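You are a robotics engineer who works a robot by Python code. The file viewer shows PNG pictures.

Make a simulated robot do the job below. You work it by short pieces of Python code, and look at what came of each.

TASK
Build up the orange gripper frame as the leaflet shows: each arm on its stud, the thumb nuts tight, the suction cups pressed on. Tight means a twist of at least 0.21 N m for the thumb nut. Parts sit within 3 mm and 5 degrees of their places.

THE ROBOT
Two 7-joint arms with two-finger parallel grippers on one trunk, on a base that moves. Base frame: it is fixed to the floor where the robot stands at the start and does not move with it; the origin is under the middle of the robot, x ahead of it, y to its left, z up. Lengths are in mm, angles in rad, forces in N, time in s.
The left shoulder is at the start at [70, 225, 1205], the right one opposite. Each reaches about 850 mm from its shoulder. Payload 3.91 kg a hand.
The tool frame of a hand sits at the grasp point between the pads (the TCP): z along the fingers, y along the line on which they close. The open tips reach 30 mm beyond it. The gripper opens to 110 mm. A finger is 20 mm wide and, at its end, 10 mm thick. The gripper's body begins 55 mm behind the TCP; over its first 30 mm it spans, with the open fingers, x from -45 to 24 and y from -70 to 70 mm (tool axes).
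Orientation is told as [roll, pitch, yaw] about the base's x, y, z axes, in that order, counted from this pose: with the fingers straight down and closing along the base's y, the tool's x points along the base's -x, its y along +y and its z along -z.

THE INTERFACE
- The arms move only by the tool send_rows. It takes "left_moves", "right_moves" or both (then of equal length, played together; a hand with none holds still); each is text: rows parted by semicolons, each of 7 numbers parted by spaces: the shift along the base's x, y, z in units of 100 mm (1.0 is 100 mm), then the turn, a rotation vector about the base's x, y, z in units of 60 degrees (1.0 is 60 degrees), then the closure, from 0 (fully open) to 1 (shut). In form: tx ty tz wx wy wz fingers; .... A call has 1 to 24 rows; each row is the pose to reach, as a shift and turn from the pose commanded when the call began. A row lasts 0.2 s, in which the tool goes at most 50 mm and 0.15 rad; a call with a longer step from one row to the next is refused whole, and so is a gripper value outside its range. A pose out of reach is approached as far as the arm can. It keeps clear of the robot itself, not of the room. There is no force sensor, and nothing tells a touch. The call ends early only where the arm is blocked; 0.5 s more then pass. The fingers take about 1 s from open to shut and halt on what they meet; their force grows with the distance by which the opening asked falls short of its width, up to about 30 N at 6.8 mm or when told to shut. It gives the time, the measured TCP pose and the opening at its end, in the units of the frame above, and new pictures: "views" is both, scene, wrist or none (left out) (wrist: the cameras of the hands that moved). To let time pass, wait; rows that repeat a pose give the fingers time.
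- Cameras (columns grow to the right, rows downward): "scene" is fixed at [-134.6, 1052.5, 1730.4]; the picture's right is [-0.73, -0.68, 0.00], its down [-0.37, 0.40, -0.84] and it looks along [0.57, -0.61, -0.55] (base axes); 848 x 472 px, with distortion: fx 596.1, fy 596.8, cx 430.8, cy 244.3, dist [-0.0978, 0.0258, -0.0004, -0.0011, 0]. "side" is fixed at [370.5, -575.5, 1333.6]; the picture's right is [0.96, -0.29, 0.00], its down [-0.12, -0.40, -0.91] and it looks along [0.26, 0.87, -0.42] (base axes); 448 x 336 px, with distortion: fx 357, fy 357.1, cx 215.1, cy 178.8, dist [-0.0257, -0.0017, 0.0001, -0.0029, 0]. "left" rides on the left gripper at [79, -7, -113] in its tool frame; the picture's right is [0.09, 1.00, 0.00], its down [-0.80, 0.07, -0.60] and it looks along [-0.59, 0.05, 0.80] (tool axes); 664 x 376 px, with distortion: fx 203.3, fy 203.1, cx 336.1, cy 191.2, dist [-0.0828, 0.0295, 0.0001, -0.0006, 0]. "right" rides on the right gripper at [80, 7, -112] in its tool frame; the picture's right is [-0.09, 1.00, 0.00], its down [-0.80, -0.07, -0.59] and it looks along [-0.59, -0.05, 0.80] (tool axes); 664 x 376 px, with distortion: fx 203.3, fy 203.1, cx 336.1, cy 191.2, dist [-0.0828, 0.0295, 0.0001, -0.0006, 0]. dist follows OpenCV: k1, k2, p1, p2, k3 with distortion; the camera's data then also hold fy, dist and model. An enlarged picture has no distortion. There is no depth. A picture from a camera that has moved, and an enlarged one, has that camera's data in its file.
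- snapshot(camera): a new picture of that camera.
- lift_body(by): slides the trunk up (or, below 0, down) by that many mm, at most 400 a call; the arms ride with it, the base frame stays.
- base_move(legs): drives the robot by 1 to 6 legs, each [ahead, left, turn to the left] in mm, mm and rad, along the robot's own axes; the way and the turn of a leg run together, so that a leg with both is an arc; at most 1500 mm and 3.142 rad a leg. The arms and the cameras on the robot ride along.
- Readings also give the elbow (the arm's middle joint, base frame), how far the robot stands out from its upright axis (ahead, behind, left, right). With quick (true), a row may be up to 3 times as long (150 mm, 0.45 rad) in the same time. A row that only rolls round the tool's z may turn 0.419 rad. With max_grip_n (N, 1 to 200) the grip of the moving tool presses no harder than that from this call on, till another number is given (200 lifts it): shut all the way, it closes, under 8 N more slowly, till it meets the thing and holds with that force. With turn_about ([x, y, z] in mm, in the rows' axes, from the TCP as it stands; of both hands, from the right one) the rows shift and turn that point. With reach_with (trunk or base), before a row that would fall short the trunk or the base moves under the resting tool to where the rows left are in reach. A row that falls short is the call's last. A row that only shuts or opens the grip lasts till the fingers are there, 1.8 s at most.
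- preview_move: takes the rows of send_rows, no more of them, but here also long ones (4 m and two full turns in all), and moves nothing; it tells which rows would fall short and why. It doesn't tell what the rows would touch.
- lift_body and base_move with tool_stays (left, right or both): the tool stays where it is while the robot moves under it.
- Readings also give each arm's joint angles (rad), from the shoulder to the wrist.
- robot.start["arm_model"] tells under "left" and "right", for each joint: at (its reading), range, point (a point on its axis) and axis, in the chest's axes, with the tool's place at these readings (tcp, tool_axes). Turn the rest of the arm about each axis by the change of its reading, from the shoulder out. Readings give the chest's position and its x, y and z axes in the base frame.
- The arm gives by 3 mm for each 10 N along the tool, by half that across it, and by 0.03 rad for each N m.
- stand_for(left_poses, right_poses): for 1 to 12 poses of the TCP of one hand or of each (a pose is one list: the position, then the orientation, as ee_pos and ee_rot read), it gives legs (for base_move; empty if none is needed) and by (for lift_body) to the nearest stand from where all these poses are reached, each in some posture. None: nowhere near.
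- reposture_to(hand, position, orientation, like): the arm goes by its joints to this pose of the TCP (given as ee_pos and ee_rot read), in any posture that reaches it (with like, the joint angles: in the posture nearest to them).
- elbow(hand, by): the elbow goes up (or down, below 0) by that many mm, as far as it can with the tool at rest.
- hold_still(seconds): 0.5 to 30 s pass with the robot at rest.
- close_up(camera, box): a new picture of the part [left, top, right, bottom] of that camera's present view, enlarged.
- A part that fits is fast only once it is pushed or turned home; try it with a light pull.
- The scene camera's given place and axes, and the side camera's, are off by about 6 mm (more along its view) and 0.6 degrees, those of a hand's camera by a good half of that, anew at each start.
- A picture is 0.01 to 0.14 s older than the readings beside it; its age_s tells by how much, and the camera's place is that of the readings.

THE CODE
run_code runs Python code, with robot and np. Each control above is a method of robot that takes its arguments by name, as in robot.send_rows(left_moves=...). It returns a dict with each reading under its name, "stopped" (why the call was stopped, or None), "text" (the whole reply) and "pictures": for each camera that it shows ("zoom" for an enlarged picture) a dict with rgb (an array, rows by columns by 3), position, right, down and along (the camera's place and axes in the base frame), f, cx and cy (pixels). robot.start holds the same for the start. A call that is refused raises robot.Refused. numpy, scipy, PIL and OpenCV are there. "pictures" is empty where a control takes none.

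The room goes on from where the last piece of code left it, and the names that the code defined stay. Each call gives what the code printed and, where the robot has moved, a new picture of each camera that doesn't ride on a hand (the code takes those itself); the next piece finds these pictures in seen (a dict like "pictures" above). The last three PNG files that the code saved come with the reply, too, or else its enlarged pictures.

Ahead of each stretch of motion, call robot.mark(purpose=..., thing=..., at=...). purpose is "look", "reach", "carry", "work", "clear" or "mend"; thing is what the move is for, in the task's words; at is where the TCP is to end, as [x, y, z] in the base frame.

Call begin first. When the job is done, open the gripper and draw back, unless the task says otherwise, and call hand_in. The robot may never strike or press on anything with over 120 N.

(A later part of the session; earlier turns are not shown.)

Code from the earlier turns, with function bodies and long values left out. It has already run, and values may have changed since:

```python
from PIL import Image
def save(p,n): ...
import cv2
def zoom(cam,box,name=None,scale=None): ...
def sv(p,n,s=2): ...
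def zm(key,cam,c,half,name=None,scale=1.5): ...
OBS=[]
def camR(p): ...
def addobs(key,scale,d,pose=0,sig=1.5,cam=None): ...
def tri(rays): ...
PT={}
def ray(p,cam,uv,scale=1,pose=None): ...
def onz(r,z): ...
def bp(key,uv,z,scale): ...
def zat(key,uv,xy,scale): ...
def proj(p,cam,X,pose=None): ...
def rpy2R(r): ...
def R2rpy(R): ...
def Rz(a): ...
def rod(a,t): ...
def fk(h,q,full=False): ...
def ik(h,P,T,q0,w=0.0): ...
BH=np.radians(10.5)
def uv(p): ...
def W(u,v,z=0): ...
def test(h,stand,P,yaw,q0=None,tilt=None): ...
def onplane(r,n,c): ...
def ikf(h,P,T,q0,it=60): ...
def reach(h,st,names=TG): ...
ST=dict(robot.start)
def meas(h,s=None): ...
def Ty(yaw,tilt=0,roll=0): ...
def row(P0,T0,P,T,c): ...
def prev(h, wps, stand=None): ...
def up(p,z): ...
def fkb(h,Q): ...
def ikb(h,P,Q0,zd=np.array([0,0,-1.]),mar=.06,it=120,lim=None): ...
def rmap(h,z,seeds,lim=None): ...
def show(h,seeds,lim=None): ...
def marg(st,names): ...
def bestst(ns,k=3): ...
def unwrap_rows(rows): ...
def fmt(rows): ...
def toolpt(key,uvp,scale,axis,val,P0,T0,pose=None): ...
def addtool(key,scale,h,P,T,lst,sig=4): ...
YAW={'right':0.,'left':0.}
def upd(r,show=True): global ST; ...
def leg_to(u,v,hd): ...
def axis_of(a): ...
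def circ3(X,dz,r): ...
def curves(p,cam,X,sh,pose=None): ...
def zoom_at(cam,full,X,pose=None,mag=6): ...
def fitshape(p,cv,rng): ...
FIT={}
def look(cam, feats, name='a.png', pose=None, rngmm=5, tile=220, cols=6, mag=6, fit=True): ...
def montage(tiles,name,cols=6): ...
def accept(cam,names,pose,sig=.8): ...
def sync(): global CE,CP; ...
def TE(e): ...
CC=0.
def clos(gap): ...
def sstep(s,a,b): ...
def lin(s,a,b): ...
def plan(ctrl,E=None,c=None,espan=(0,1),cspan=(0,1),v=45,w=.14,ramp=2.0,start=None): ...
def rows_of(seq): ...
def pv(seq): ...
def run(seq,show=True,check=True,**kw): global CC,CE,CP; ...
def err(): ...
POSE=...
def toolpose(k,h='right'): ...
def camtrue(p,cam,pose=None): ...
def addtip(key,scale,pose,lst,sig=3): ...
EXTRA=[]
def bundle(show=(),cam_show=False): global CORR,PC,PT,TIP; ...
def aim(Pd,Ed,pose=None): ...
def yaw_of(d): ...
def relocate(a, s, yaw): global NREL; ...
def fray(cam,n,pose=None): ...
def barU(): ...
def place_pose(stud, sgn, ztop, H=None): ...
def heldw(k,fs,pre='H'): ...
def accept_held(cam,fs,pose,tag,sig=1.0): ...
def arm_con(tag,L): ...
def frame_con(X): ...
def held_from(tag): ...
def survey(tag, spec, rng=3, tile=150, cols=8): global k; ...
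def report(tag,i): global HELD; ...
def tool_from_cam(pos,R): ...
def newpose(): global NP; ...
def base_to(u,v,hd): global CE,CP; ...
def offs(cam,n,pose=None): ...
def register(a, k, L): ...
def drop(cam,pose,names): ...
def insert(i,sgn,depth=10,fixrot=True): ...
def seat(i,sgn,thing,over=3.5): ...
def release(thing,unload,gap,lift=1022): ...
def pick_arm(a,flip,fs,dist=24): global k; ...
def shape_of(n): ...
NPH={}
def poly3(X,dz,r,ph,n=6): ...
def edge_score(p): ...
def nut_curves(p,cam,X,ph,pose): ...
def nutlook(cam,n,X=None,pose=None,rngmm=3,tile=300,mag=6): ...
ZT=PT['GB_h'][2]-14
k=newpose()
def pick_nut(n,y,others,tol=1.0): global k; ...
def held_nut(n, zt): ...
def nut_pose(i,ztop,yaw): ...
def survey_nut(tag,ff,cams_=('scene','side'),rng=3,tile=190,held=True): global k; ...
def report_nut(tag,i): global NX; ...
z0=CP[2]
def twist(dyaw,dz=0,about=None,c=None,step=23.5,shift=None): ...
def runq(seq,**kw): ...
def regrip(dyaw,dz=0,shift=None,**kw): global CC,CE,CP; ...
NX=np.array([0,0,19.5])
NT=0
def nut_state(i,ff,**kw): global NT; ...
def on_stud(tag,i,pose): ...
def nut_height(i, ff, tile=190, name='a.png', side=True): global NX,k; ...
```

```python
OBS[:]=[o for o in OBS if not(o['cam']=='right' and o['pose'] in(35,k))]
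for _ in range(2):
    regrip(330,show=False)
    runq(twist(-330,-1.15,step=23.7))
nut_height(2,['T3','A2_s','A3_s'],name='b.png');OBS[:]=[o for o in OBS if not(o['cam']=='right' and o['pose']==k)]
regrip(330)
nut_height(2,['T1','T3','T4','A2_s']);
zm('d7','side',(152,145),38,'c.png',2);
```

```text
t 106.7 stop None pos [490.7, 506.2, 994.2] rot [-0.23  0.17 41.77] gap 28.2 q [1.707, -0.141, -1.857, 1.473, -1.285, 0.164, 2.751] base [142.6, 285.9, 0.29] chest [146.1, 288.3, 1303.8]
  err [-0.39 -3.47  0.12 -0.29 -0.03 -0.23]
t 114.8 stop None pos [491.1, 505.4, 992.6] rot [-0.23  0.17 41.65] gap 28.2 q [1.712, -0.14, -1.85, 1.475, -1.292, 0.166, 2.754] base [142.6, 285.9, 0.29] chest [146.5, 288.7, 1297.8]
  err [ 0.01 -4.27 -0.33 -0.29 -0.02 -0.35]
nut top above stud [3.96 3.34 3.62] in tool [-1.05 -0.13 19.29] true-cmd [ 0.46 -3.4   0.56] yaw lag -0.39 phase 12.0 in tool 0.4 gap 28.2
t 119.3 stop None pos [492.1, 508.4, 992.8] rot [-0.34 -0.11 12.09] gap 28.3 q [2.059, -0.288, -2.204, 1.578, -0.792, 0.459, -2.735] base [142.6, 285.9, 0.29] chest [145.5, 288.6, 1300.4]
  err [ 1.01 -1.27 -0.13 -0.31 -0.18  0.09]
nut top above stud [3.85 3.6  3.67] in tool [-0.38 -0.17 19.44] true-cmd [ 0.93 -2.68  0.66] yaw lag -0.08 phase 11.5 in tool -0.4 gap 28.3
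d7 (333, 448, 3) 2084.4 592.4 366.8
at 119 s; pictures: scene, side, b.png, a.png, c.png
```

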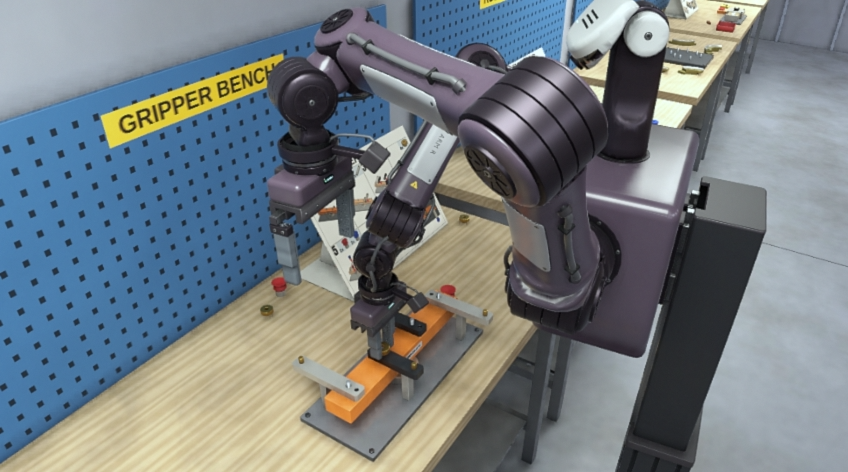

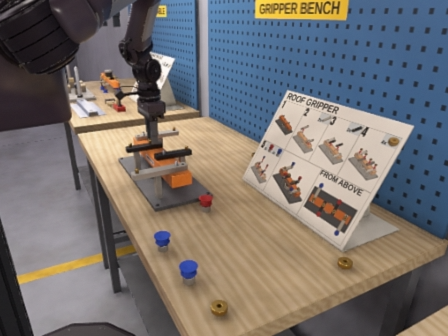

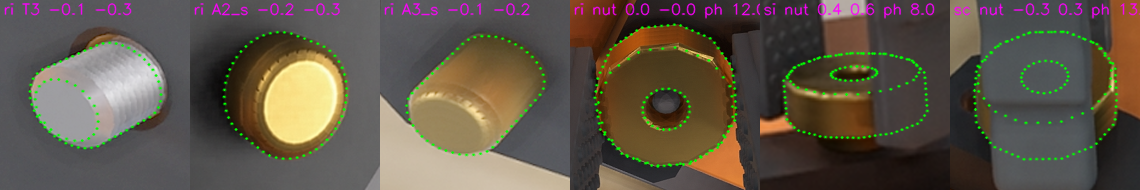

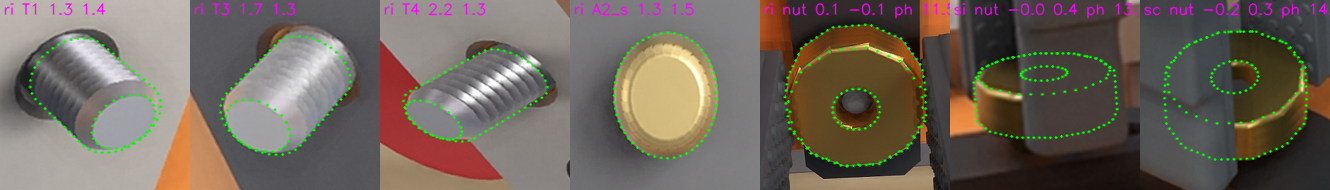

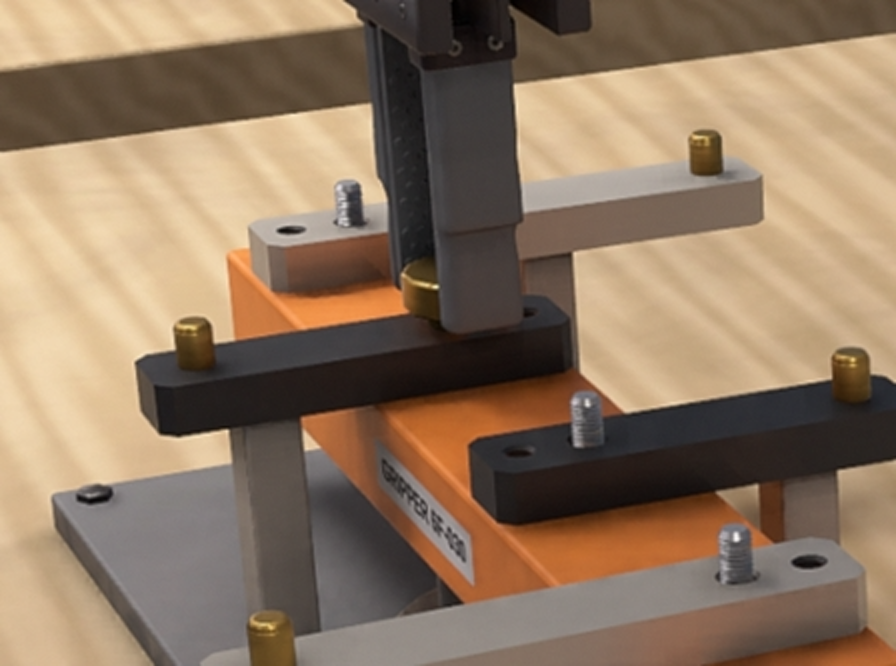

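```python
def lag(): return (np.degrees(ST['right_ee_rot'][2])-CE[2]+180)%360-180
def slip():
    p=robot.snapshot(camera='right')['pictures']['right'];P,T=tool_from_cam(p['position'],camR(p))
    t=nutlook('right','nut',X=P+T@NX,tile=190,rngmm=2);y=np.degrees(R2rpy(T)[2])
    return (NPH[('right','nut')]-y+15)%30-15,(y-CE[2]+180)%360-180,t
tot=0;TL=[]
for d in [110]+[20]*9:
    runq(twist(-d,-1.25*d/360,step=22),show=False);tot+=d
    s,l2,t=slip();TL+=t;print(tot,'lag %.2f %.2f slip %.1f'%(lag(),l2,s),'gap',ST['right_finger_gap'],'z',ST['right_ee_pos'][2],'j7',ST['right_joint angles'][6])
    if (lag()+l2)/2>.5 or abs(s)>3: break
montage(TL,'a.png',7)
```

```text
110 lag -0.32 -0.37 slip -0.1 gap 28.2 z 992.5 j7 -1.052
130 lag -0.26 -0.30 slip 0.8 gap 28.2 z 992.5 j7 -0.724
150 lag 0.26 0.35 slip 4.7 gap 28.7 z 992.4 j7 -0.387
at 122 s; pictures: scene, side, a.png
```

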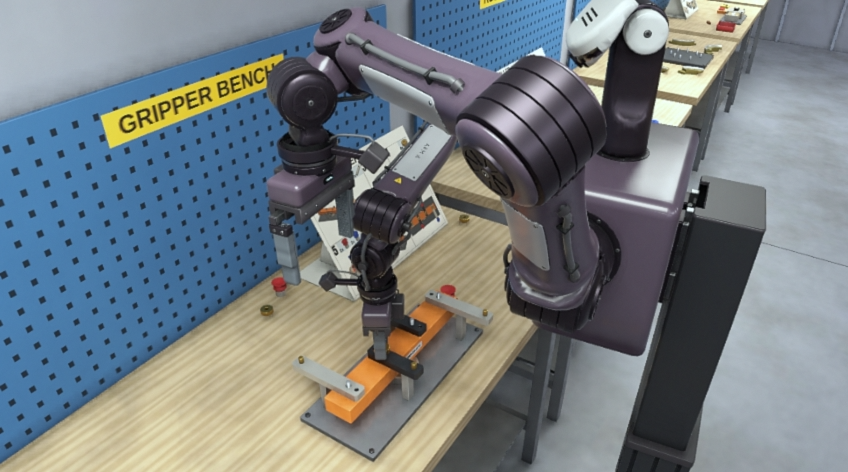

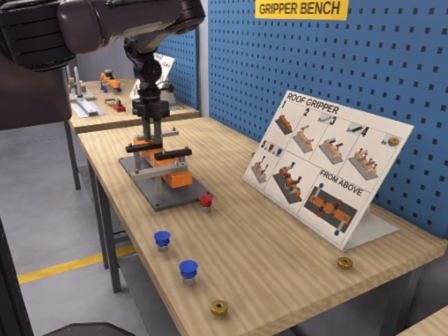

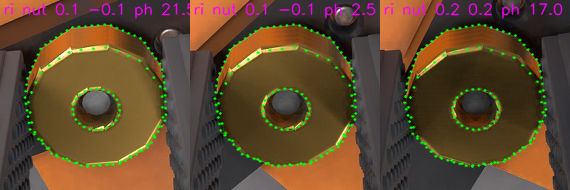

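```python
runq(twist(-8,0),show=False);tot+=8
s,l2,t=slip();print(tot,'lag %.2f %.2f slip %.1f'%(lag(),l2,s),'gap',ST['right_finger_gap'],'z',ST['right_ee_pos'][2],ST['right_joint angles'])
t+=nutlook('side','nut',X=PT['T2']+[0,0,3],tile=190);montage(t,'a.png');print(NPH[('right','nut')])
```

```text
158 lag 0.01 -0.09 slip 12.6 gap 29.3 z 992.6 [1.717, -0.15, -1.873, 1.466, -1.269, 0.175, -0.251]
16.5
at 122 s; pictures: scene, side, a.png
```

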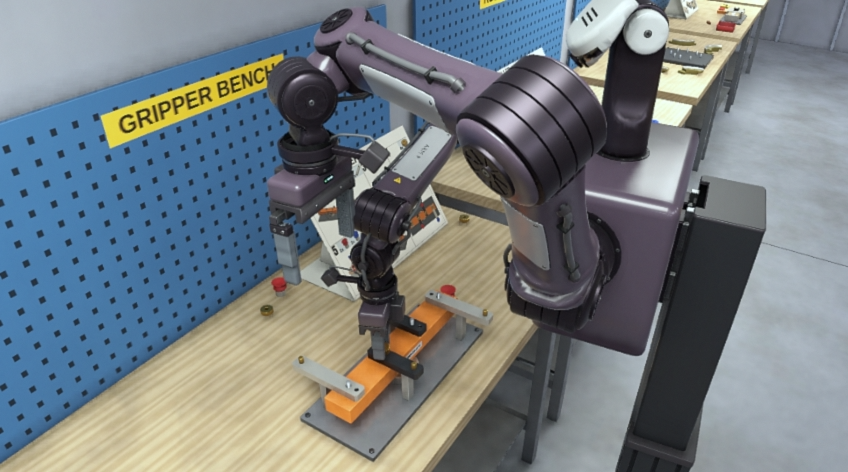

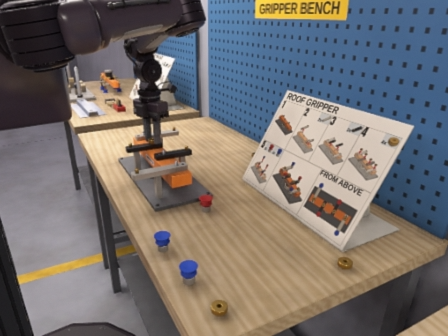

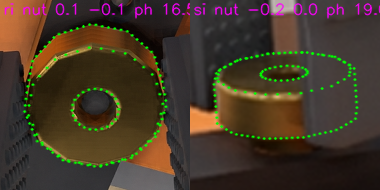

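```python
PT['M2']=PT['T2']+[0,0,3.1]
robot.mark(purpose='clear',thing='thumb nut',at=up(CP,1040).tolist())
run([(CP.copy(),CE.copy(),clos(50))],show=False)
gN=up(PT['N4'],ZT+33.5);h=up(gN,940)
robot.mark(purpose='reach',thing='thumb nut',at=gN.tolist())
seq=plan([up(CP,1055),up(.85*CP+.15*h,1070),up(h+[-25,0,0],1060),h],[0,0,261],None,espan=(.1,.92),v=48)
print(len(seq));run(seq)
k=newpose()
t=look('right',['N2','U2'],rngmm=4,tile=260,name=None)
t+=nutlook('right','N4',rngmm=4,tile=260)
t+=nutlook('scene','M2',tile=260)+nutlook('side','M2',tile=260);montage(t,'a.png')
zm('s7','scene',(385,355),70,'b.png',1.3);
```

```text
18
t 128.2 stop None pos [797.4, -94.7, 939.5] rot [ -0.06  -0.11 -99.06] gap 50.3 q [1.676, 0.955, -2.258, 0.915, -1.105, 0.401, -2.656] base [142.6, 285.9, 0.29] chest [147.1, 286.1, 1303.5]
  err [ 3.15 -3.85 -0.5  -0.1   0.07 -0.06]
U2 outside
s7 (475, 848, 3) 3580.7 701.5 -428.4
at 128 s; pictures: scene, side, a.png, b.png
```

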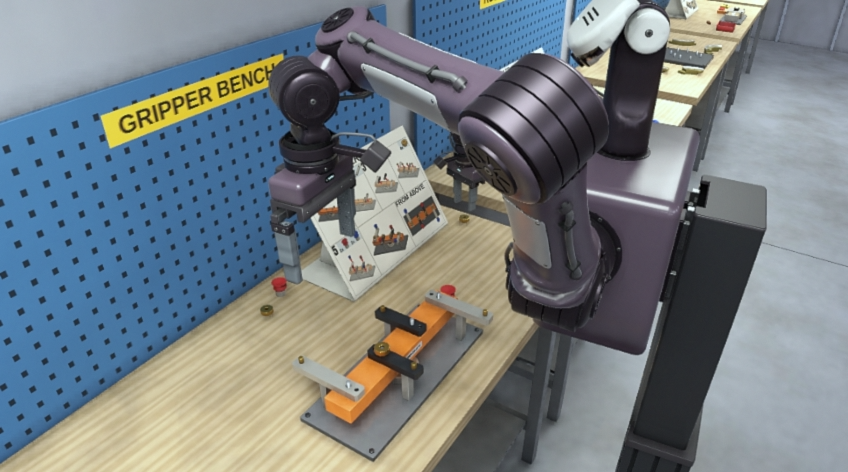

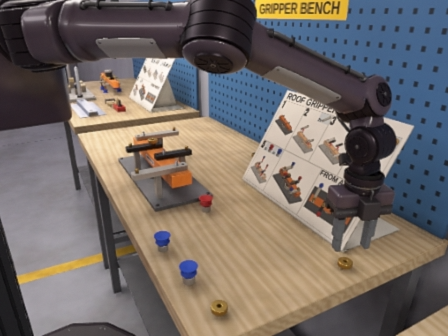

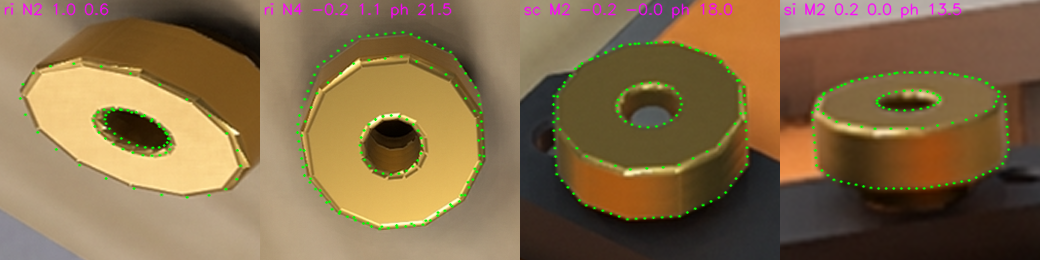

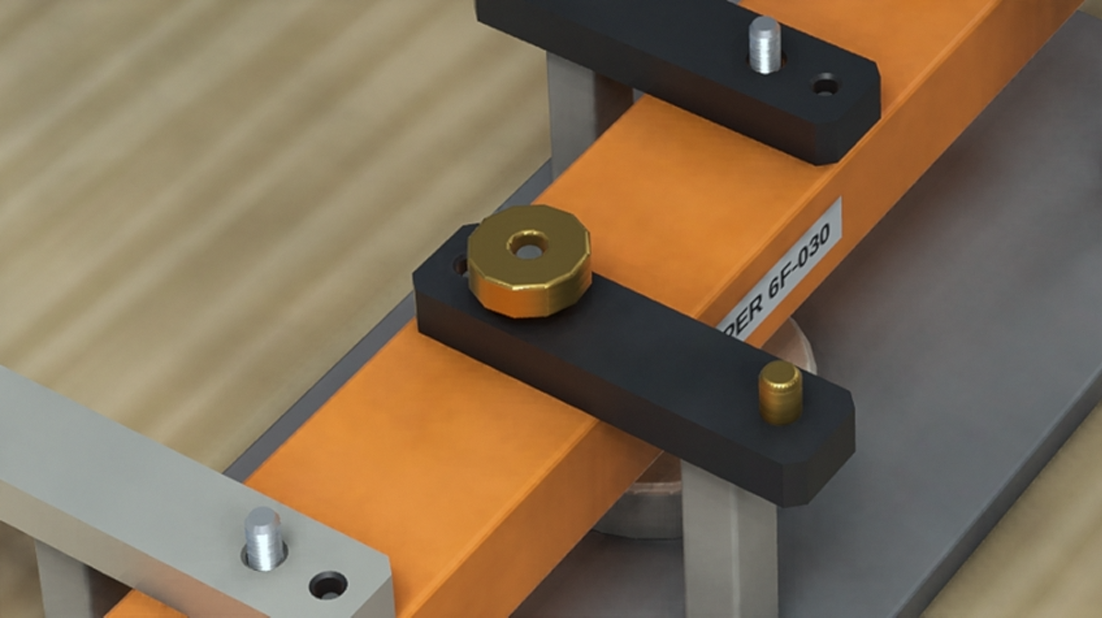

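```python
accept('scene',['M2'],k,sig=.8);accept('side',['M2'],k,sig=.8)
def m_con(i):
    return lambda X: list((X['M%d'%i]-X['T%d'%i])[:2]/.15)+[(X['M%d'%i][2]-X['T%d'%i][2]-3.1)/.2] if 'M%d'%i in X else []
for i in(1,2,3,4): EXTRA.append(m_con(i))
accept('right',['N4'],k,sig=1.2);accept('right',['N2'],k,sig=3);bundle(['N4'])
x=pick_nut('N4',261.5,['N2'],tol=1.3)
NX,t=held_nut('N4',x[2])
Pc=nut_pose(3,PT['T3'][2]+15+3,345)-np.array([1.0,-2.5,1.0])
robot.mark(purpose='carry',thing='thumb nut',at=nut_pose(3,PT['T3'][2]+8,345).tolist())
seq=plan([up(CP+[-10,0,0],1010),up(.8*CP+.2*Pc,1060),up(Pc,1065),Pc],[0,0,345],1.0,espan=(.2,.97),v=48)
print(len(seq),[(int(uv(p)[0]),int(uv(p)[1]),int(p[2])) for p,e,c in seq]);run(seq)
def survey_nut(tag,ff,cams_=('scene','side'),rng=3,tile=165):
    global k
    k=newpose();P,T=POSE[('right',k)];n='@'+tag;PT.setdefault(n,NX.copy())
    f1=[f for f in ff if f[0]!='M'];t=look('right',f1,rngmm=rng,name=None,tile=tile);accept('right',[f for f in f1 if f in FIT['right']],k,sig=1.5)
    for f in ff:
        if f[0]=='M': t+=nutlook('right',f,tile=tile,rngmm=rng);accept('right',[f],k,sig=2)
    for cam in ('right',)+tuple(cams_):
        t+=nutlook(cam,n,X=P+T@PT[n],tile=tile,rngmm=rng);accept(cam,[n],k,sig=1.2 if cam=='right' else .6)
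    montage(t,'a.png',8);bundle()
survey_nut('Nb',['T1','T4','M2','A2_s','A3_s']);report_nut('Nb',3)
sv(robot.snapshot(camera='right')['pictures']['right'],'b.png',1.2)
```

```text
rms 0.36 tip [ 9.53 29.87  0.93] 0.43
('right', 39) [-0.96 -1.39 -0.41] [-0.06 -0.   -0.03]
('right', 40) [0.29 0.79 0.01] [ 0.01  0.02 -0.02]
N4 [794.09 -91.05 875.46]
t 129.4 stop None pos [793.0, -87.8, 894.0] rot [ -0.29  -0.06 -98.66] gap 47.1 q [1.55, 0.915, -2.239, 0.867, -1.005, 0.412, -2.623] base [142.6, 285.9, 0.29] chest [147.3, 286.1, 1303.5]
  err [ 1.68 -0.35 -0.32  0.02  0.26 -0.33]
rms 0.36 tip [ 9.53 29.87  0.92] 0.43
('right', 40) [ 0.17  0.87 -0.03] [ 0.01  0.02 -0.01]
('right', 41) [ 0.43 -0.3   0.17] [-0.    0.   -0.02]

nut in tool [-3.15  1.56 18.35] tilt [-0.21  0.08]
t 130.6 stop None pos [794.3, -90.6, 893.6] rot [ -0.29   0.17 -98.78] gap 28.3 q [1.546, 0.909, -2.244, 0.848, -1.007, 0.426, -2.632] base [142.6, 285.9, 0.29] chest [147.0, 286.1, 1303.5]
  err [ 1.98  0.17 -0.72  0.24  0.23 -0.45]
held nut [ 0.64 -0.37 18.35] phase in tool 0.16065641268619402
17 [(760, -232, 911), (756, -226, 950), (748, -207, 991), (736, -172, 1019), (723, -131, 1034), (709, -88, 1043), (695, -45, 1048), (683, -5, 1052), (670, 32, 1054), (658, 69, 1056), (645, 106, 1056), (633, 144, 1056), (619, 186, 1054), (604, 229, 1049), (590, 272, 1040), (578, 305, 1021), (576, 311, 1005)]
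t 134.5 stop None pos [510.2, 410.8, 1008.7] rot [  0.17   0.06 -14.95] gap 28.3 q [1.868, 0.157, -1.96, 1.859, -1.161, 0.183, -2.478] base [142.6, 285.9, 0.29] chest [146.2, 287.6, 1300.1]
  err [-0.28 -0.42  3.04  0.18  0.01  0.05]
T1 outside
A2_s outside
rms 0.37 tip [ 9.54 29.87  0.93] 0.43
('right', 41) [ 0.45 -0.34  0.15] [-0.   -0.   -0.02]
('right', 43) [-0.54  0.17  0.87] [-0.02 -0.07 -0.02]

NX [-0.37 -0.03 19.17] nut-stud [-0.7   1.83 18.63] tilt [-0.02  0.11] true-cmd [-0.74 -0.77  2.42] yaw -0.046517768951787275
at 134 s; pictures: scene, side, c.png, a.png, b.png
```

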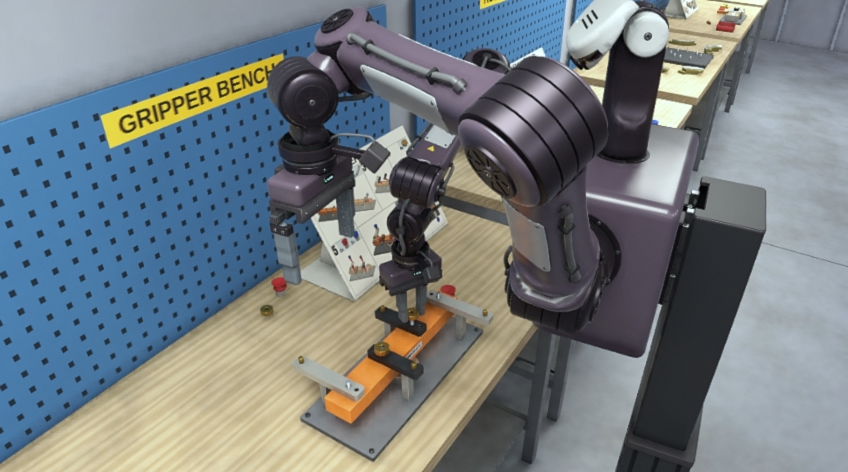

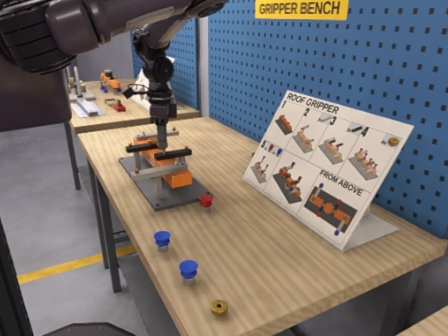

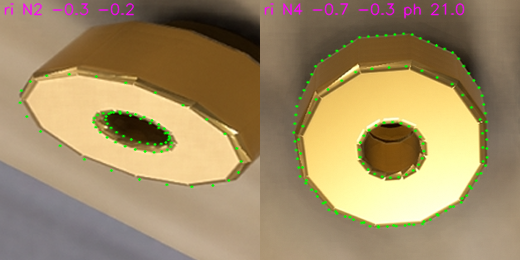

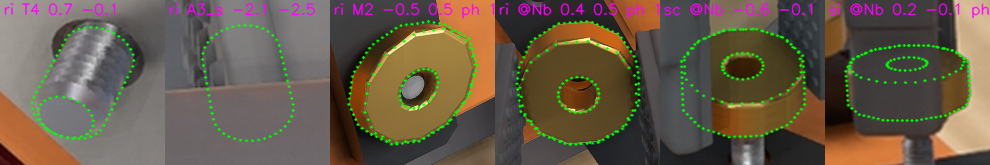

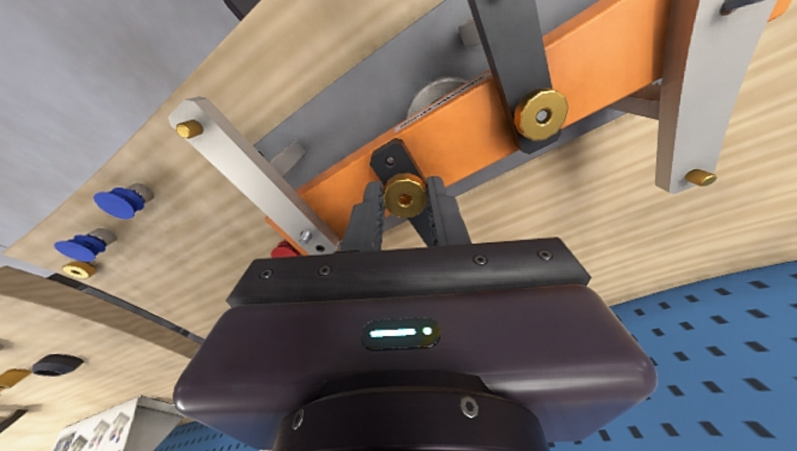

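```python
drop('right',k,['A3_s'])
t=look('right',['A4_s','A1_s','U1','U2'],pose=k,rngmm=3,name=None,tile=150);accept('right',['A4_s','A1_s','U1','U2'],k,sig=2)
t+=look('scene',['A1_s','A2_s','A3_s','A4_s'],rngmm=3,name=None,tile=150);accept('scene',['A1_s','A2_s','A3_s','A4_s'],k,sig=.6)
t+=look('side',['A1_s','A2_s','A3_s','A4_s'],rngmm=3,name=None,tile=150);accept('side',['A1_s','A2_s','A3_s','A4_s'],k,sig=.6)
montage(t,'b.png',6);bundle(['A1_s','A2_s','A3_s','A4_s']);report_nut('Nb',3)
def set_nut(i,over=3.0):
    P,T=toolpose(k);e=P+T@NX-PT['T%d'%i];Pc=CP-up(e,0);z0=CP[2];gap=e[2]-15;D=e[2]-8.2+over
    run([(up(Pc,z0-d),CE.copy(),1.0) for d in(gap*.25,gap*.6,gap+1,gap+3.5,gap+6.5,D)])
set_nut(3)
survey_nut('Nb',['T4','M2','A4_s','A1_s']);report_nut('Nb',3)
```

```text
rms 0.37 tip [ 9.53 29.86  0.93] 0.43
('right', 41) [ 0.45 -0.31  0.19] [-0.    0.01 -0.02]
('right', 43) [-0.78  0.14  1.08] [0.05 0.02 0.03]
A1_s [582.7  625.62 969.79]; A2_s [421.41 494.71 969.95]; A3_s [581.56 421.44 969.91]; A4_s [421.1  289.55 969.82]
NX [-0.58 -0.   19.42] nut-stud [-0.78  1.77 18.6 ] tilt [-0.12  0.18] true-cmd [-0.98 -0.81  2.63] yaw 0.00723441057226637
t 136.0 stop None pos [512.6, 409.6, 997.8] rot [  0.     0.06 -14.9 ] gap 28.3 q [1.847, 0.148, -1.979, 1.838, -1.148, 0.169, -2.492] base [142.6, 285.8, 0.29] chest [143.6, 287.1, 1300.4]
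  err [1.34 0.15 5.54 0.01 0.06 0.1 ]
rms 0.37 tip [ 9.53 29.86  0.92] 0.42
('right', 43) [-0.85  0.13  1.15] [0.05 0.02 0.03]
('right', 44) [ 0.81  0.32 -0.25] [ 0.01 -0.02  0.01]

NX [-0.67 -0.   19.6 ] nut-stud [0.01 0.24 8.31] tilt [-0.14 -0.05] true-cmd [-1.08 -0.48  5.91] yaw 0.013220855321605995
at 136 s; pictures: scene, side, b.png, a.png
```

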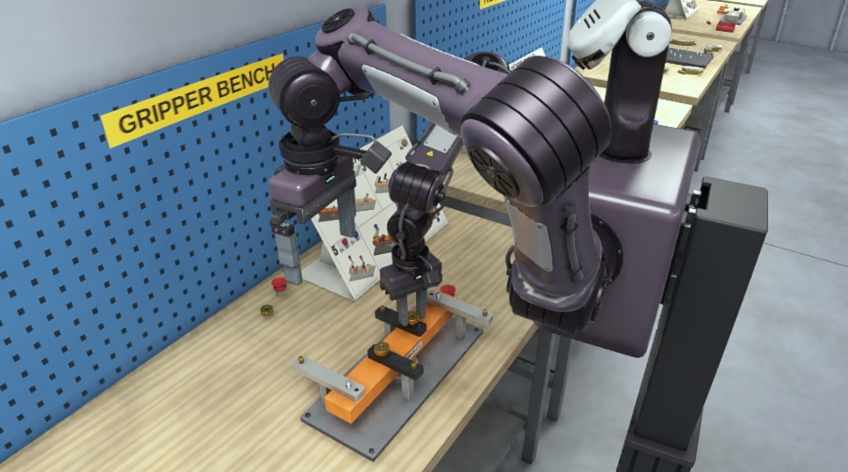

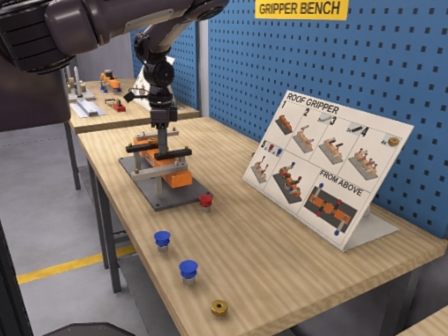

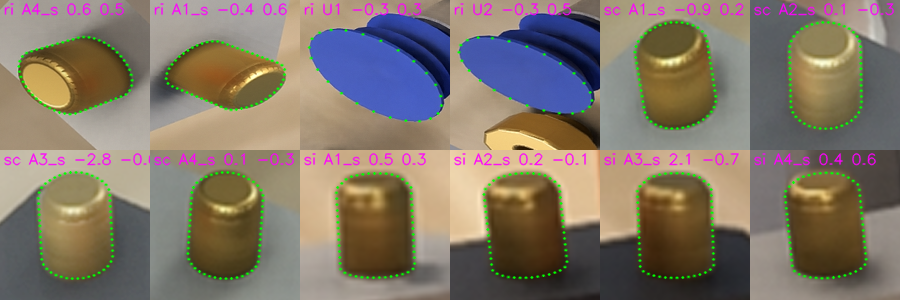

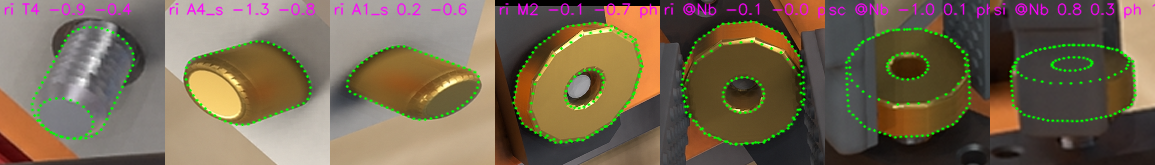

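```python
def side_h(i,guess):
    out=[];t=[];S=PT['T%d'%i]
    for cam in('side','scene'):
        t+=nutlook(cam,'nut',X=S+[0,0,guess],tile=165,rngmm=2);o,d=fray(cam,'nut');s=(S[:2]-o[:2])@d[:2]/(d[:2]@d[:2]);out.append((o+s*d)[2]-S[2])
    return np.array(out),t
def screw_down(i,pre=2.0,A=300):
    global NX
    robot.mark(purpose='work',thing='thumb nut',at=(up(PT['T%d'%i],PT['T%d'%i][2]+3+NX[2])).tolist())
    runq(twist(-A,0,about=NX,step=23.5),show=False);hh,T_=side_h(i,7.2);print('stroke 1',hh,'lag %.2f'%lag(),err(),ST['right_joint angles'])
    assert hh.min()<7.9
    regrip(A,pre,shift=up(TE(CE)@NX,0),show=False);NX=up([0,0,0],NX[2])
    for j in range(3):
        runq(twist(-A,-1.25*A/360,step=23.5),show=False);s,l2,t=slip();print('stroke',j+2,'lag %.2f %.2f slip %.1f'%(lag(),l2,s),err(),ST['right_finger_gap'])
        assert abs(s)<3
        if j==2: hh,t=side_h(i,4.1);T_+=t;print(hh)
        regrip(A,show=False)
    return T_
def tighten(i,first=245,T_=[]):
    tot=0;T_=list(T_);base=None
    for d in [first,27]+[15]*4:
        runq(twist(-d,-1.25*d/360 if base is None else 0,step=22 if base is None else 10),show=False);tot+=d
        s,l2,t=slip();T_+=t;print(tot,'lag %.2f %.2f slip %.1f phase %.1f'%(lag(),l2,s,NPH[('right','nut')]),'gap',ST['right_finger_gap'],'j7',ST['right_joint angles'][6])
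        if base is None: base=(lag()+l2)/2
        if abs(s)>3.5: break
    hh,t=side_h(i,3.1);print(hh);montage(T_+t,'a.png',8)
T_=screw_down(3)
tighten(3,T_=T_)
```

```text
stroke 1 [7.11 6.82] lag -0.08 [ 0.37  0.2   4.44 -0.28  0.04 -0.08] [1.772, 0.173, -1.906, 1.824, -1.237, 0.12, 2.712]
stroke 2 lag -0.14 -0.15 slip -0.4 [ 0.19  1.33  0.18  0.04  0.12 -0.14] 28.3
stroke 3 lag -0.02 -0.17 slip 0.2 [-0.91  1.03  1.02  0.08  0.16 -0.02] 28.3
stroke 4 lag 0.15 0.07 slip 0.4 [-0.51  0.13  1.86 -0.16  0.16  0.15] 28.3
[4.   4.02]
245 lag -0.19 -0.18 slip 0.7 phase 10.5 gap 28.3 j7 1.745
272 lag 0.28 0.35 slip 7.1 phase 20.5 gap 28.5 j7 2.208
[2.89 3.13]
Traceback (most recent call last):
  File "code66", line 27, in <module>
    tighten(3,T_=T_)
    ~~~~~~~^^^^^^^^^
  File "code66", line 25, in tighten
    hh,t=side_h(i,3.1);print(hh);montage(T_+t,'a.png',8)
                                 ~~~~~~~^^^^^^^^^^^^^^^^
  File "code22", line 64, in montage
    Image.fromarray(np.vstack([np.hstack(tiles[i:i+cols]) for i in range(0,len(tiles),cols)])).save(name)
                               ~~~~~~~~~^^^^^^^^^^^^^^^^^
ValueError: all the input array dimensions except for the concatenation axis must match exactly, but along dimension 0, the array at index 0 has size 165 and the array at index 4 has size 190
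at 170 s; pictures: scene, side, 778_zoom.png, 780_zoom.png, 782_zoom.png
```

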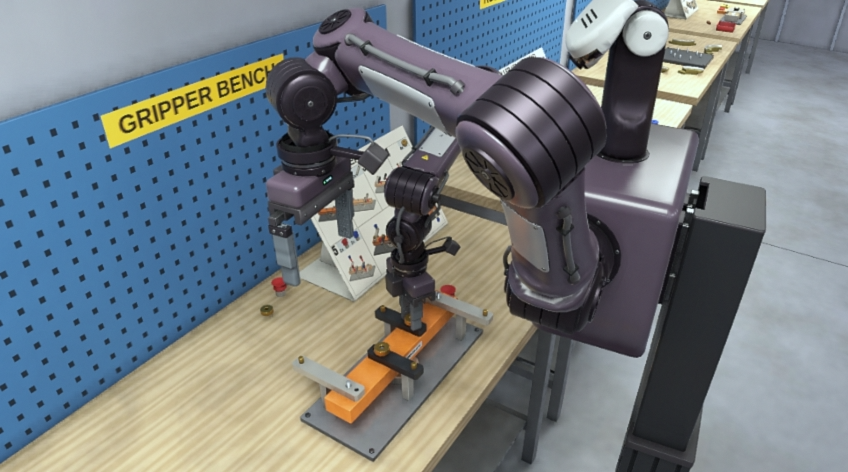

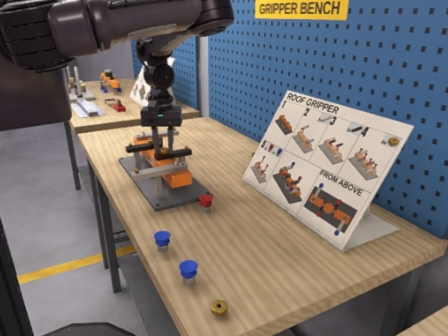

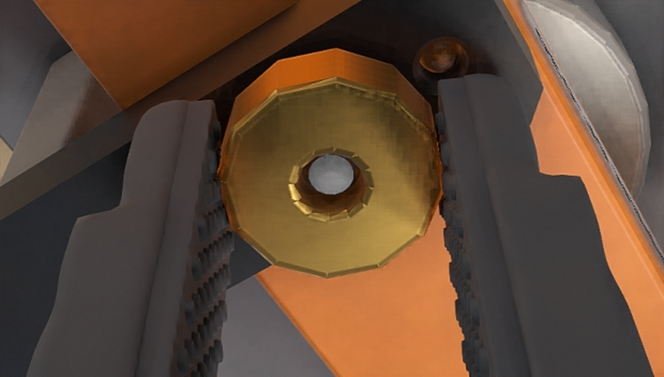

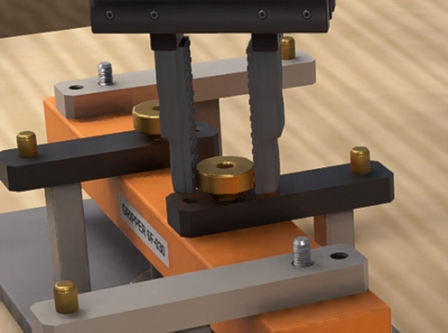

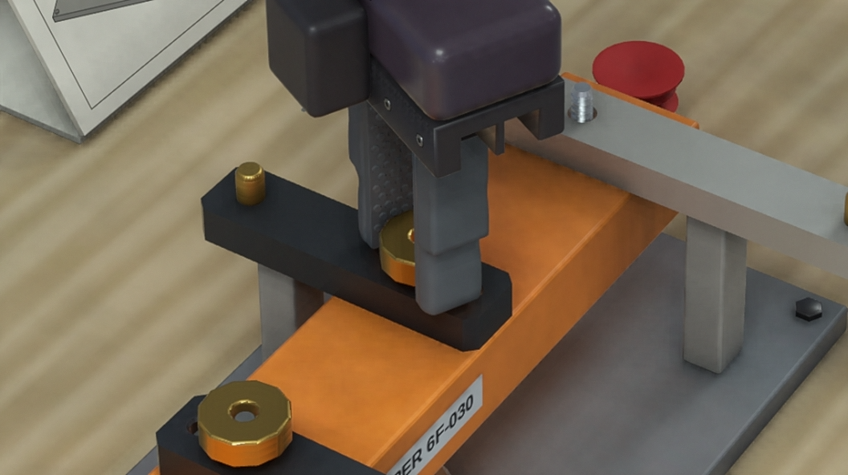

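```python
def montage(tiles,name,cols=6):
    n=tiles[0].shape[0];tiles=[cv2.resize(t,(n,n)) for t in tiles];cols=min(cols,len(tiles))
    while len(tiles)%cols: tiles.append(np.zeros_like(tiles[0]))
    Image.fromarray(np.vstack([np.hstack(tiles[i:i+cols]) for i in range(0,len(tiles),cols)])).save(name)
PT['M3']=PT['T3']+[0,0,3.1]
st=(190,245,-13,1302);y0=YAW['right']+19
_y=YAW['right']
def prev2(wps,stand):
    P0,T0=meas('right');x,y,hd=ST['robot x, y, heading'];cz=ST['chest position'][2]
    dh=hd-(BH+np.radians(stand[2]));M=Rz(dh);t=np.array([x,y,cz])-M@W(stand[0],stand[1],stand[3])
    rows=[row(P0,T0,P0+[0,0,60],T0,0)];pP=P0+[0,0,60];py=YAW['right'];pe=np.zeros(2);idx=[]
    for w in wps:
        P=M@w[0]+t;yw=w[1]+np.degrees(dh);e=np.array(w[2],float) if len(w)>2 else np.zeros(2);n=int(abs(yw-py)//100)+1
        for j in range(1,n+1): rows.append(row(P0,T0,pP+(P-pP)*j/n,TE([*(pe+(e-pe)*j/n),py+(yw-py)*j/n]),0))
        idx.append(len(rows));pP,py,pe=P,yw,e
    return idx,robot.preview_move(right_moves=fmt(rows))['text']
print(prev2([(up(PT['N2'],1040),238),(up(PT['N2'],893),238),(up(PT['N2'],1040),238),(up(PT['T4'],1050),325),(up(PT['T4'],993),325),(up(PT['T4'],993),25)],st))
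print(prev2([(up(PT['N2'],1040),268),(up(PT['N2'],893),268),(up(PT['N2'],1040),268),(up(PT['T4'],1050),325),(up(PT['T4'],993),325),(up(PT['T4'],993),25)],st))
```

```text
([3, 4, 5, 6, 7, 11], 'every row is in reach')
([4, 5, 6, 7, 8, 12], 'every row is in reach')
at 170 s; pictures: scene, side
```

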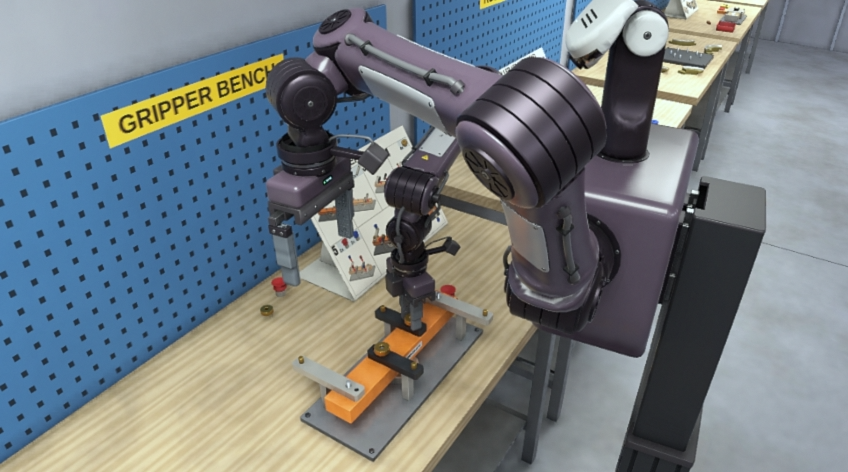

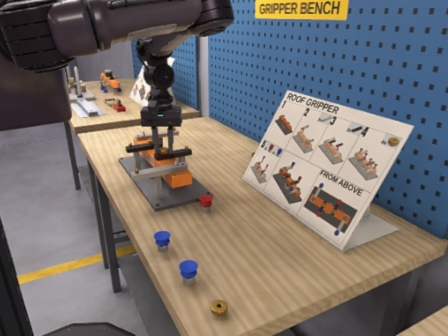

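```python
robot.mark(purpose='clear',thing='thumb nut',at=up(CP,1050).tolist())
c1=clos(50);run([(CP.copy(),CE.copy(),c1)]+plan([up(CP,1050)],v=30,start=(CP.copy(),CE.copy(),c1)),show=False)
gN=up(PT['N2'],ZT+33.5);h=up(gN,940)
robot.mark(purpose='reach',thing='thumb nut',at=gN.tolist())
base_to(192,252,-13)
seq=plan([up(.5*CP+.5*h,1060),up(h,1030),h],[0,0,238],None,espan=(0,.95),v=45,w=.2)
print(len(seq));run(seq,quick=True)
k=newpose()
t=look('right',['U2','U1'],rngmm=4,tile=220,name=None)
t+=nutlook('right','N2',rngmm=4,tile=220)
t+=nutlook('scene','M3',tile=220)+nutlook('side','M3',tile=220);montage(t,'a.png')
sv(robot.snapshot(camera='right')['pictures']['right'],'b.png',1.2)
```

```text
t 173.5 stop None pos [531.6, 278.3, 1050.0] rot [-0.17  0.29 53.69] gap 49.9 q [1.955, 0.185, -1.911, 1.89, -1.206, 0.274, 2.279] base [142.9, 281.5, -0.04] chest [147.2, 285.3, 1302.2]
[191.81 250.74] -12.791831180523294
19
t 178.4 stop None pos [512.8, -132.7, 942.0] rot [  -0.11   -0.17 -122.21] gap 49.9 q [1.855, 1.372, -2.217, 1.892, -1.206, -0.061, -2.133] base [142.9, 281.4, -0.04] chest [146.5, 282.7, 1301.1]
  err [ 1.32 -0.52  2.   -0.08  0.19 -0.21]
U1 outside
at 178 s; pictures: scene, side, a.png, b.png
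```

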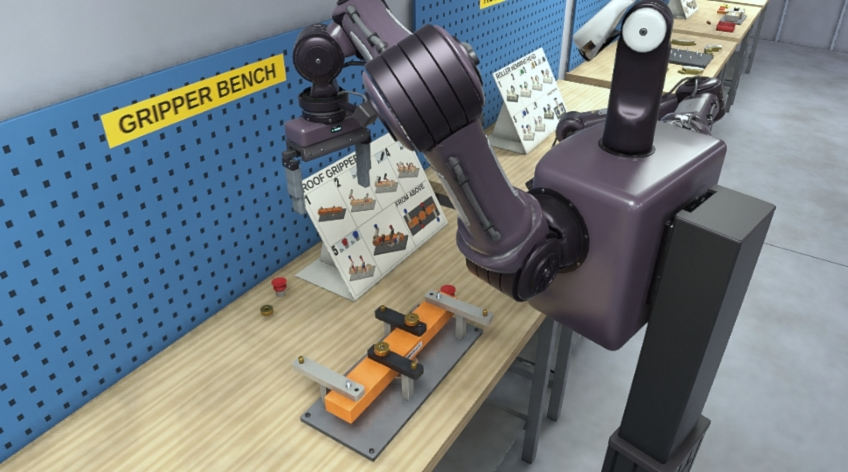

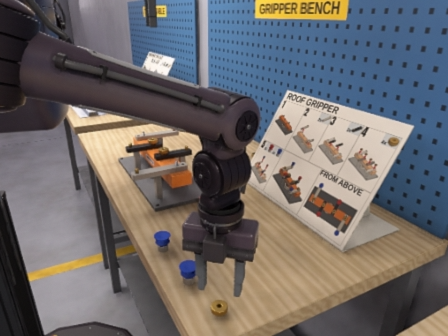

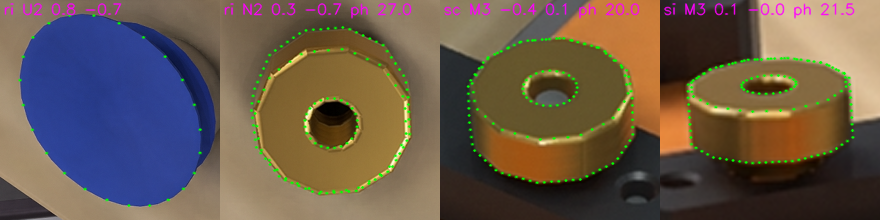

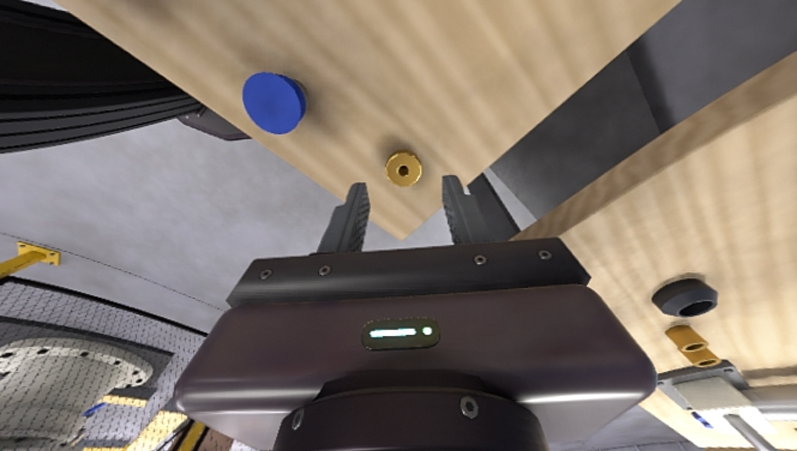

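```python
accept('scene',['M3'],k,sig=.8);accept('side',['M3'],k,sig=.8)
accept('right',['N2'],k,sig=1.2);accept('right',['U2'],k,sig=2);bundle(['N2'])
x=pick_nut('N2',237.3,['U2'],tol=1.5)
NX,t=held_nut('N2',x[2])
Pc=nut_pose(4,PT['T4'][2]+15+3.5,328)-np.array([0,0,1.0])
robot.mark(purpose='carry',thing='thumb nut',at=nut_pose(4,PT['T4'][2]+8,328).tolist())
seq=plan([up(CP,1000),up(.7*CP+.3*Pc,1055),up(Pc,1060),Pc],[0,0,328],1.0,espan=(.12,.97),v=48)
print(len(seq));run(seq)
survey_nut('Nc',['M3','M2','A4_s','A3_s','U1']);report_nut('Nc',4)
sv(robot.snapshot(camera='right')['pictures']['right'],'b.png',1.2)
```

```text
rms 0.37 tip [ 9.53 29.86  0.91] 0.43
('right', 44) [ 0.81  0.32 -0.26] [ 0.01 -0.02  0.01]
('right', 45) [-0.51 -0.14  0.47] [0.01 0.01 0.03]
N2 [ 511.53 -132.1   875.43]
t 179.9 stop None pos [510.2, -131.4, 891.0] rot [   0.06   -0.29 -122.61] gap 46.6 q [1.66, 1.321, -2.176, 1.826, -1.063, -0.11, -2.145] base [142.9, 281.4, -0.04] chest [146.2, 282.8, 1301.1]
  err [-0.25 -0.15 -1.38 -0.29  0.24 -0.14]
rms 0.37 tip [ 9.53 29.86  0.91] 0.42
('right', 45) [-0.69 -0.05  0.55] [0.01 0.02 0.02]
('right', 46) [ 1.04 -0.57 -0.31] [-0.   -0.01  0.01]

nut in tool [ 1.16  1.89 15.88] tilt [-0.11 -0.31]
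t 180.9 stop None pos [511.3, -131.7, 890.7] rot [   0.      0.06 -122.61] gap 28.6 q [1.662, 1.325, -2.173, 1.824, -1.061, -0.105, -2.149] base [142.9, 281.4, -0.04] chest [146.3, 282.8, 1301.0]
  err [ 0.85 -0.45 -1.68  0.03  0.1  -0.14]
held nut [ 1.31  0.08 15.88] phase in tool 0.12297876644419148
16
t 185.3 stop None pos [529.3, 310.9, 1005.3] rot [  0.    -0.23 -32.2 ] gap 28.6 q [1.868, 0.056, -1.965, 1.787, -1.143, 0.204, -2.475] base [142.9, 281.4, -0.04] chest [147.0, 283.4, 1299.8]
  err [-0.77  1.41  1.64 -0.12 -0.19 -0.2 ]
Traceback (most recent call last):
  File "code64", line 17, in survey_nut
    if f[0]=='M': t+=nutlook('right',f,tile=tile,rngmm=rng);accept('right',[f],k,sig=2)
                     ~~~~~~~^^^^^^^^^^^^^^^^^^^^^^^^^^^^^^^
  File "code52", line 26, in nutlook
    o,R=camtrue(p,cam,pose);s=p['f']/((X-o)@R[:,2]);sc=edge_score(p);c=proj(p,cam,X,pose)[0]
        ~~~~~~~^^^^^^^^^^^^
  File "code27", line 9, in camtrue
    c=CORR[cam];R=camR(p);o=np.array(p['position'],float)+R@c[:3];R=R@Ro.from_rotvec(c[3:]).as_matrix()
                  ~~~~^^^
  File "code9", line 7, in camR
    R=np.array([p['right'],p['down'],p['along']]).T
                ~^^^^^^^^^
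TypeError: 'NoneType' object is not subscriptable
at 185 s; pictures: scene, side, c.png
```

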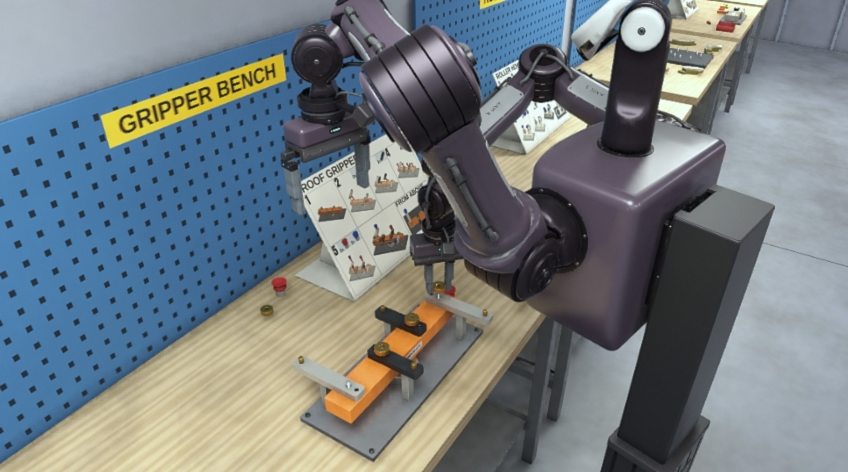

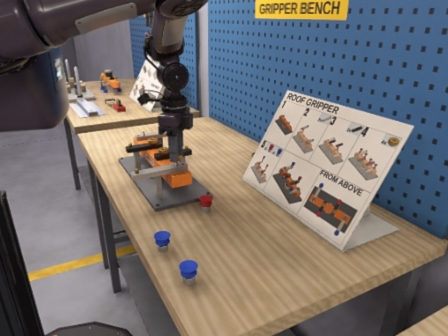

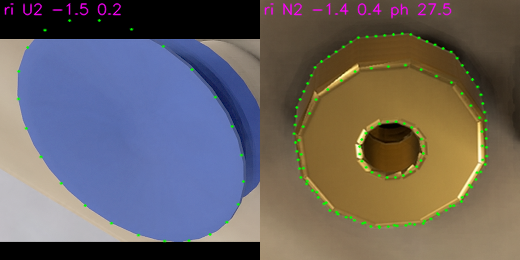

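```python
OBS[:]=[o for o in OBS if not(o['cam']=='right' and o['pose']==k)];POSE.pop(('right',k))
survey_nut('Nc',['M3','A4_s','A3_s','U1','U2'],rng=4);report_nut('Nc',4)
sv(robot.snapshot(camera='right')['pictures']['right'],'b.png',1.2)
```

```text
rms 0.38 tip [ 9.53 29.86  0.91] 0.42
('right', 46) [ 1.04 -0.56 -0.32] [-0.   -0.01  0.01]
('right', 49) [ 0.34 -0.72  0.1 ] [ 0.06 -0.03 -0.02]

NX [ 0.69 -0.4  17.08] nut-stud [ 0.36 -0.85 18.67] tilt [0.08 0.01] true-cmd [ 0.07 -0.11  2.34] yaw -0.18992310973078474
at 185 s; pictures: a.png, b.png
```

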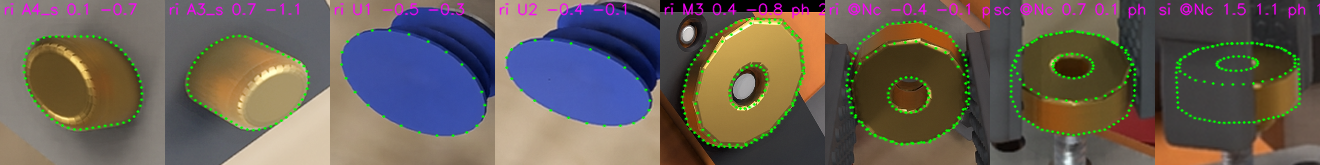

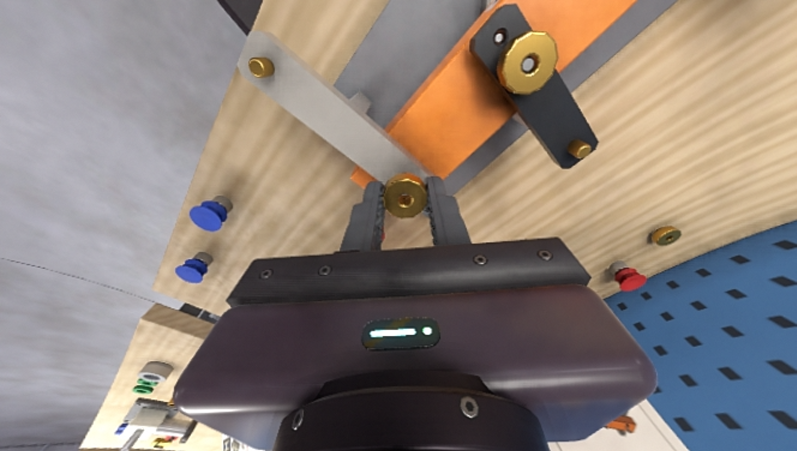

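```python
def screw_down(i,pre=2.0,A=300):
    global NX
    robot.mark(purpose='work',thing='thumb nut',at=(up(PT['T%d'%i],PT['T%d'%i][2]+3+19)).tolist())
    runq(twist(-A,0,about=NX,step=23.5),show=False);hh,T_=side_h(i,7.2);print('stroke 1',hh,'lag %.2f'%lag(),err(),ST['right_joint angles'])
    assert hh.min()<7.9
    regrip(A,pre,shift=up(TE(CE)@NX,19-NX[2]),show=False);NX=np.array([0,0,19.])
    for j in range(3):
        runq(twist(-A,-1.25*A/360,step=23.5),show=False);s,l2,t=slip();print('stroke',j+2,'lag %.2f %.2f slip %.1f'%(lag(),l2,s),err(),ST['right_finger_gap'])
        assert abs(s)<3
        if j==2: hh,t=side_h(i,4.1);T_+=t;print(hh)
        regrip(A,show=False)
    return T_
set_nut(4)
survey_nut('Nc',['M3','A4_s','A3_s','U1']);report_nut('Nc',4)
P,T=toolpose(k);e=P+T@NX-PT['T4'];assert np.hypot(*e[:2])<.7 and abs(e[2]-8.2)<.5
T_=screw_down(4)
tighten(4,T_=T_)
```

```text
t 186.7 stop None pos [530.3, 310.2, 995.0] rot [  0.    -0.17 -32.14] gap 28.6 q [1.847, 0.047, -1.983, 1.773, -1.129, 0.187, -2.484] base [142.9, 281.4, -0.04] chest [146.1, 284.8, 1302.9]
  err [ 0.6  -0.14  4.81 -0.09 -0.15 -0.14]
rms 0.39 tip [ 9.53 29.86  0.91] 0.43
('right', 49) [ 0.37 -0.74  0.11] [ 0.06 -0.04 -0.02]
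('right', 50) [-0.71 -0.41  0.16] [ 0.06  0.01 -0.01]

NX [ 0.71 -0.28 17.1 ] nut-stud [ 0.04 -0.23  7.99] tilt [ 0.18 -0.04] true-cmd [ 0.07 -0.42  5.17] yaw -0.14688809165784278
stroke 1 [7.28 6.75] lag 0.42 [ 0.46 -0.75  3.31  0.06 -0.23  0.42] [1.733, 0.084, -1.869, 1.745, -1.262, 0.106, 2.688]
stroke 2 lag -0.04 -0.07 slip 1.1 [-0.05  0.33  0.36  0.41 -0.17 -0.04] 28.6
stroke 3 lag -0.10 -0.10 slip 1.6 [ 0.45  0.23  0.4   0.18  0.03 -0.1 ] 28.6
stroke 4 lag -0.38 -0.47 slip 2.5 [ 1.75 -0.37  1.94  0.15 -0.05 -0.38] 28.6
[4.3  4.32]
245 lag 0.14 -0.02 slip 0.0 phase 23.0 gap 28.6 j7 1.752
272 lag 0.49 0.47 slip 9.0 phase 5.5 gap 29.2 j7 2.215
[3.07 2.88]
at 220 s; pictures: scene, side, a.png
```

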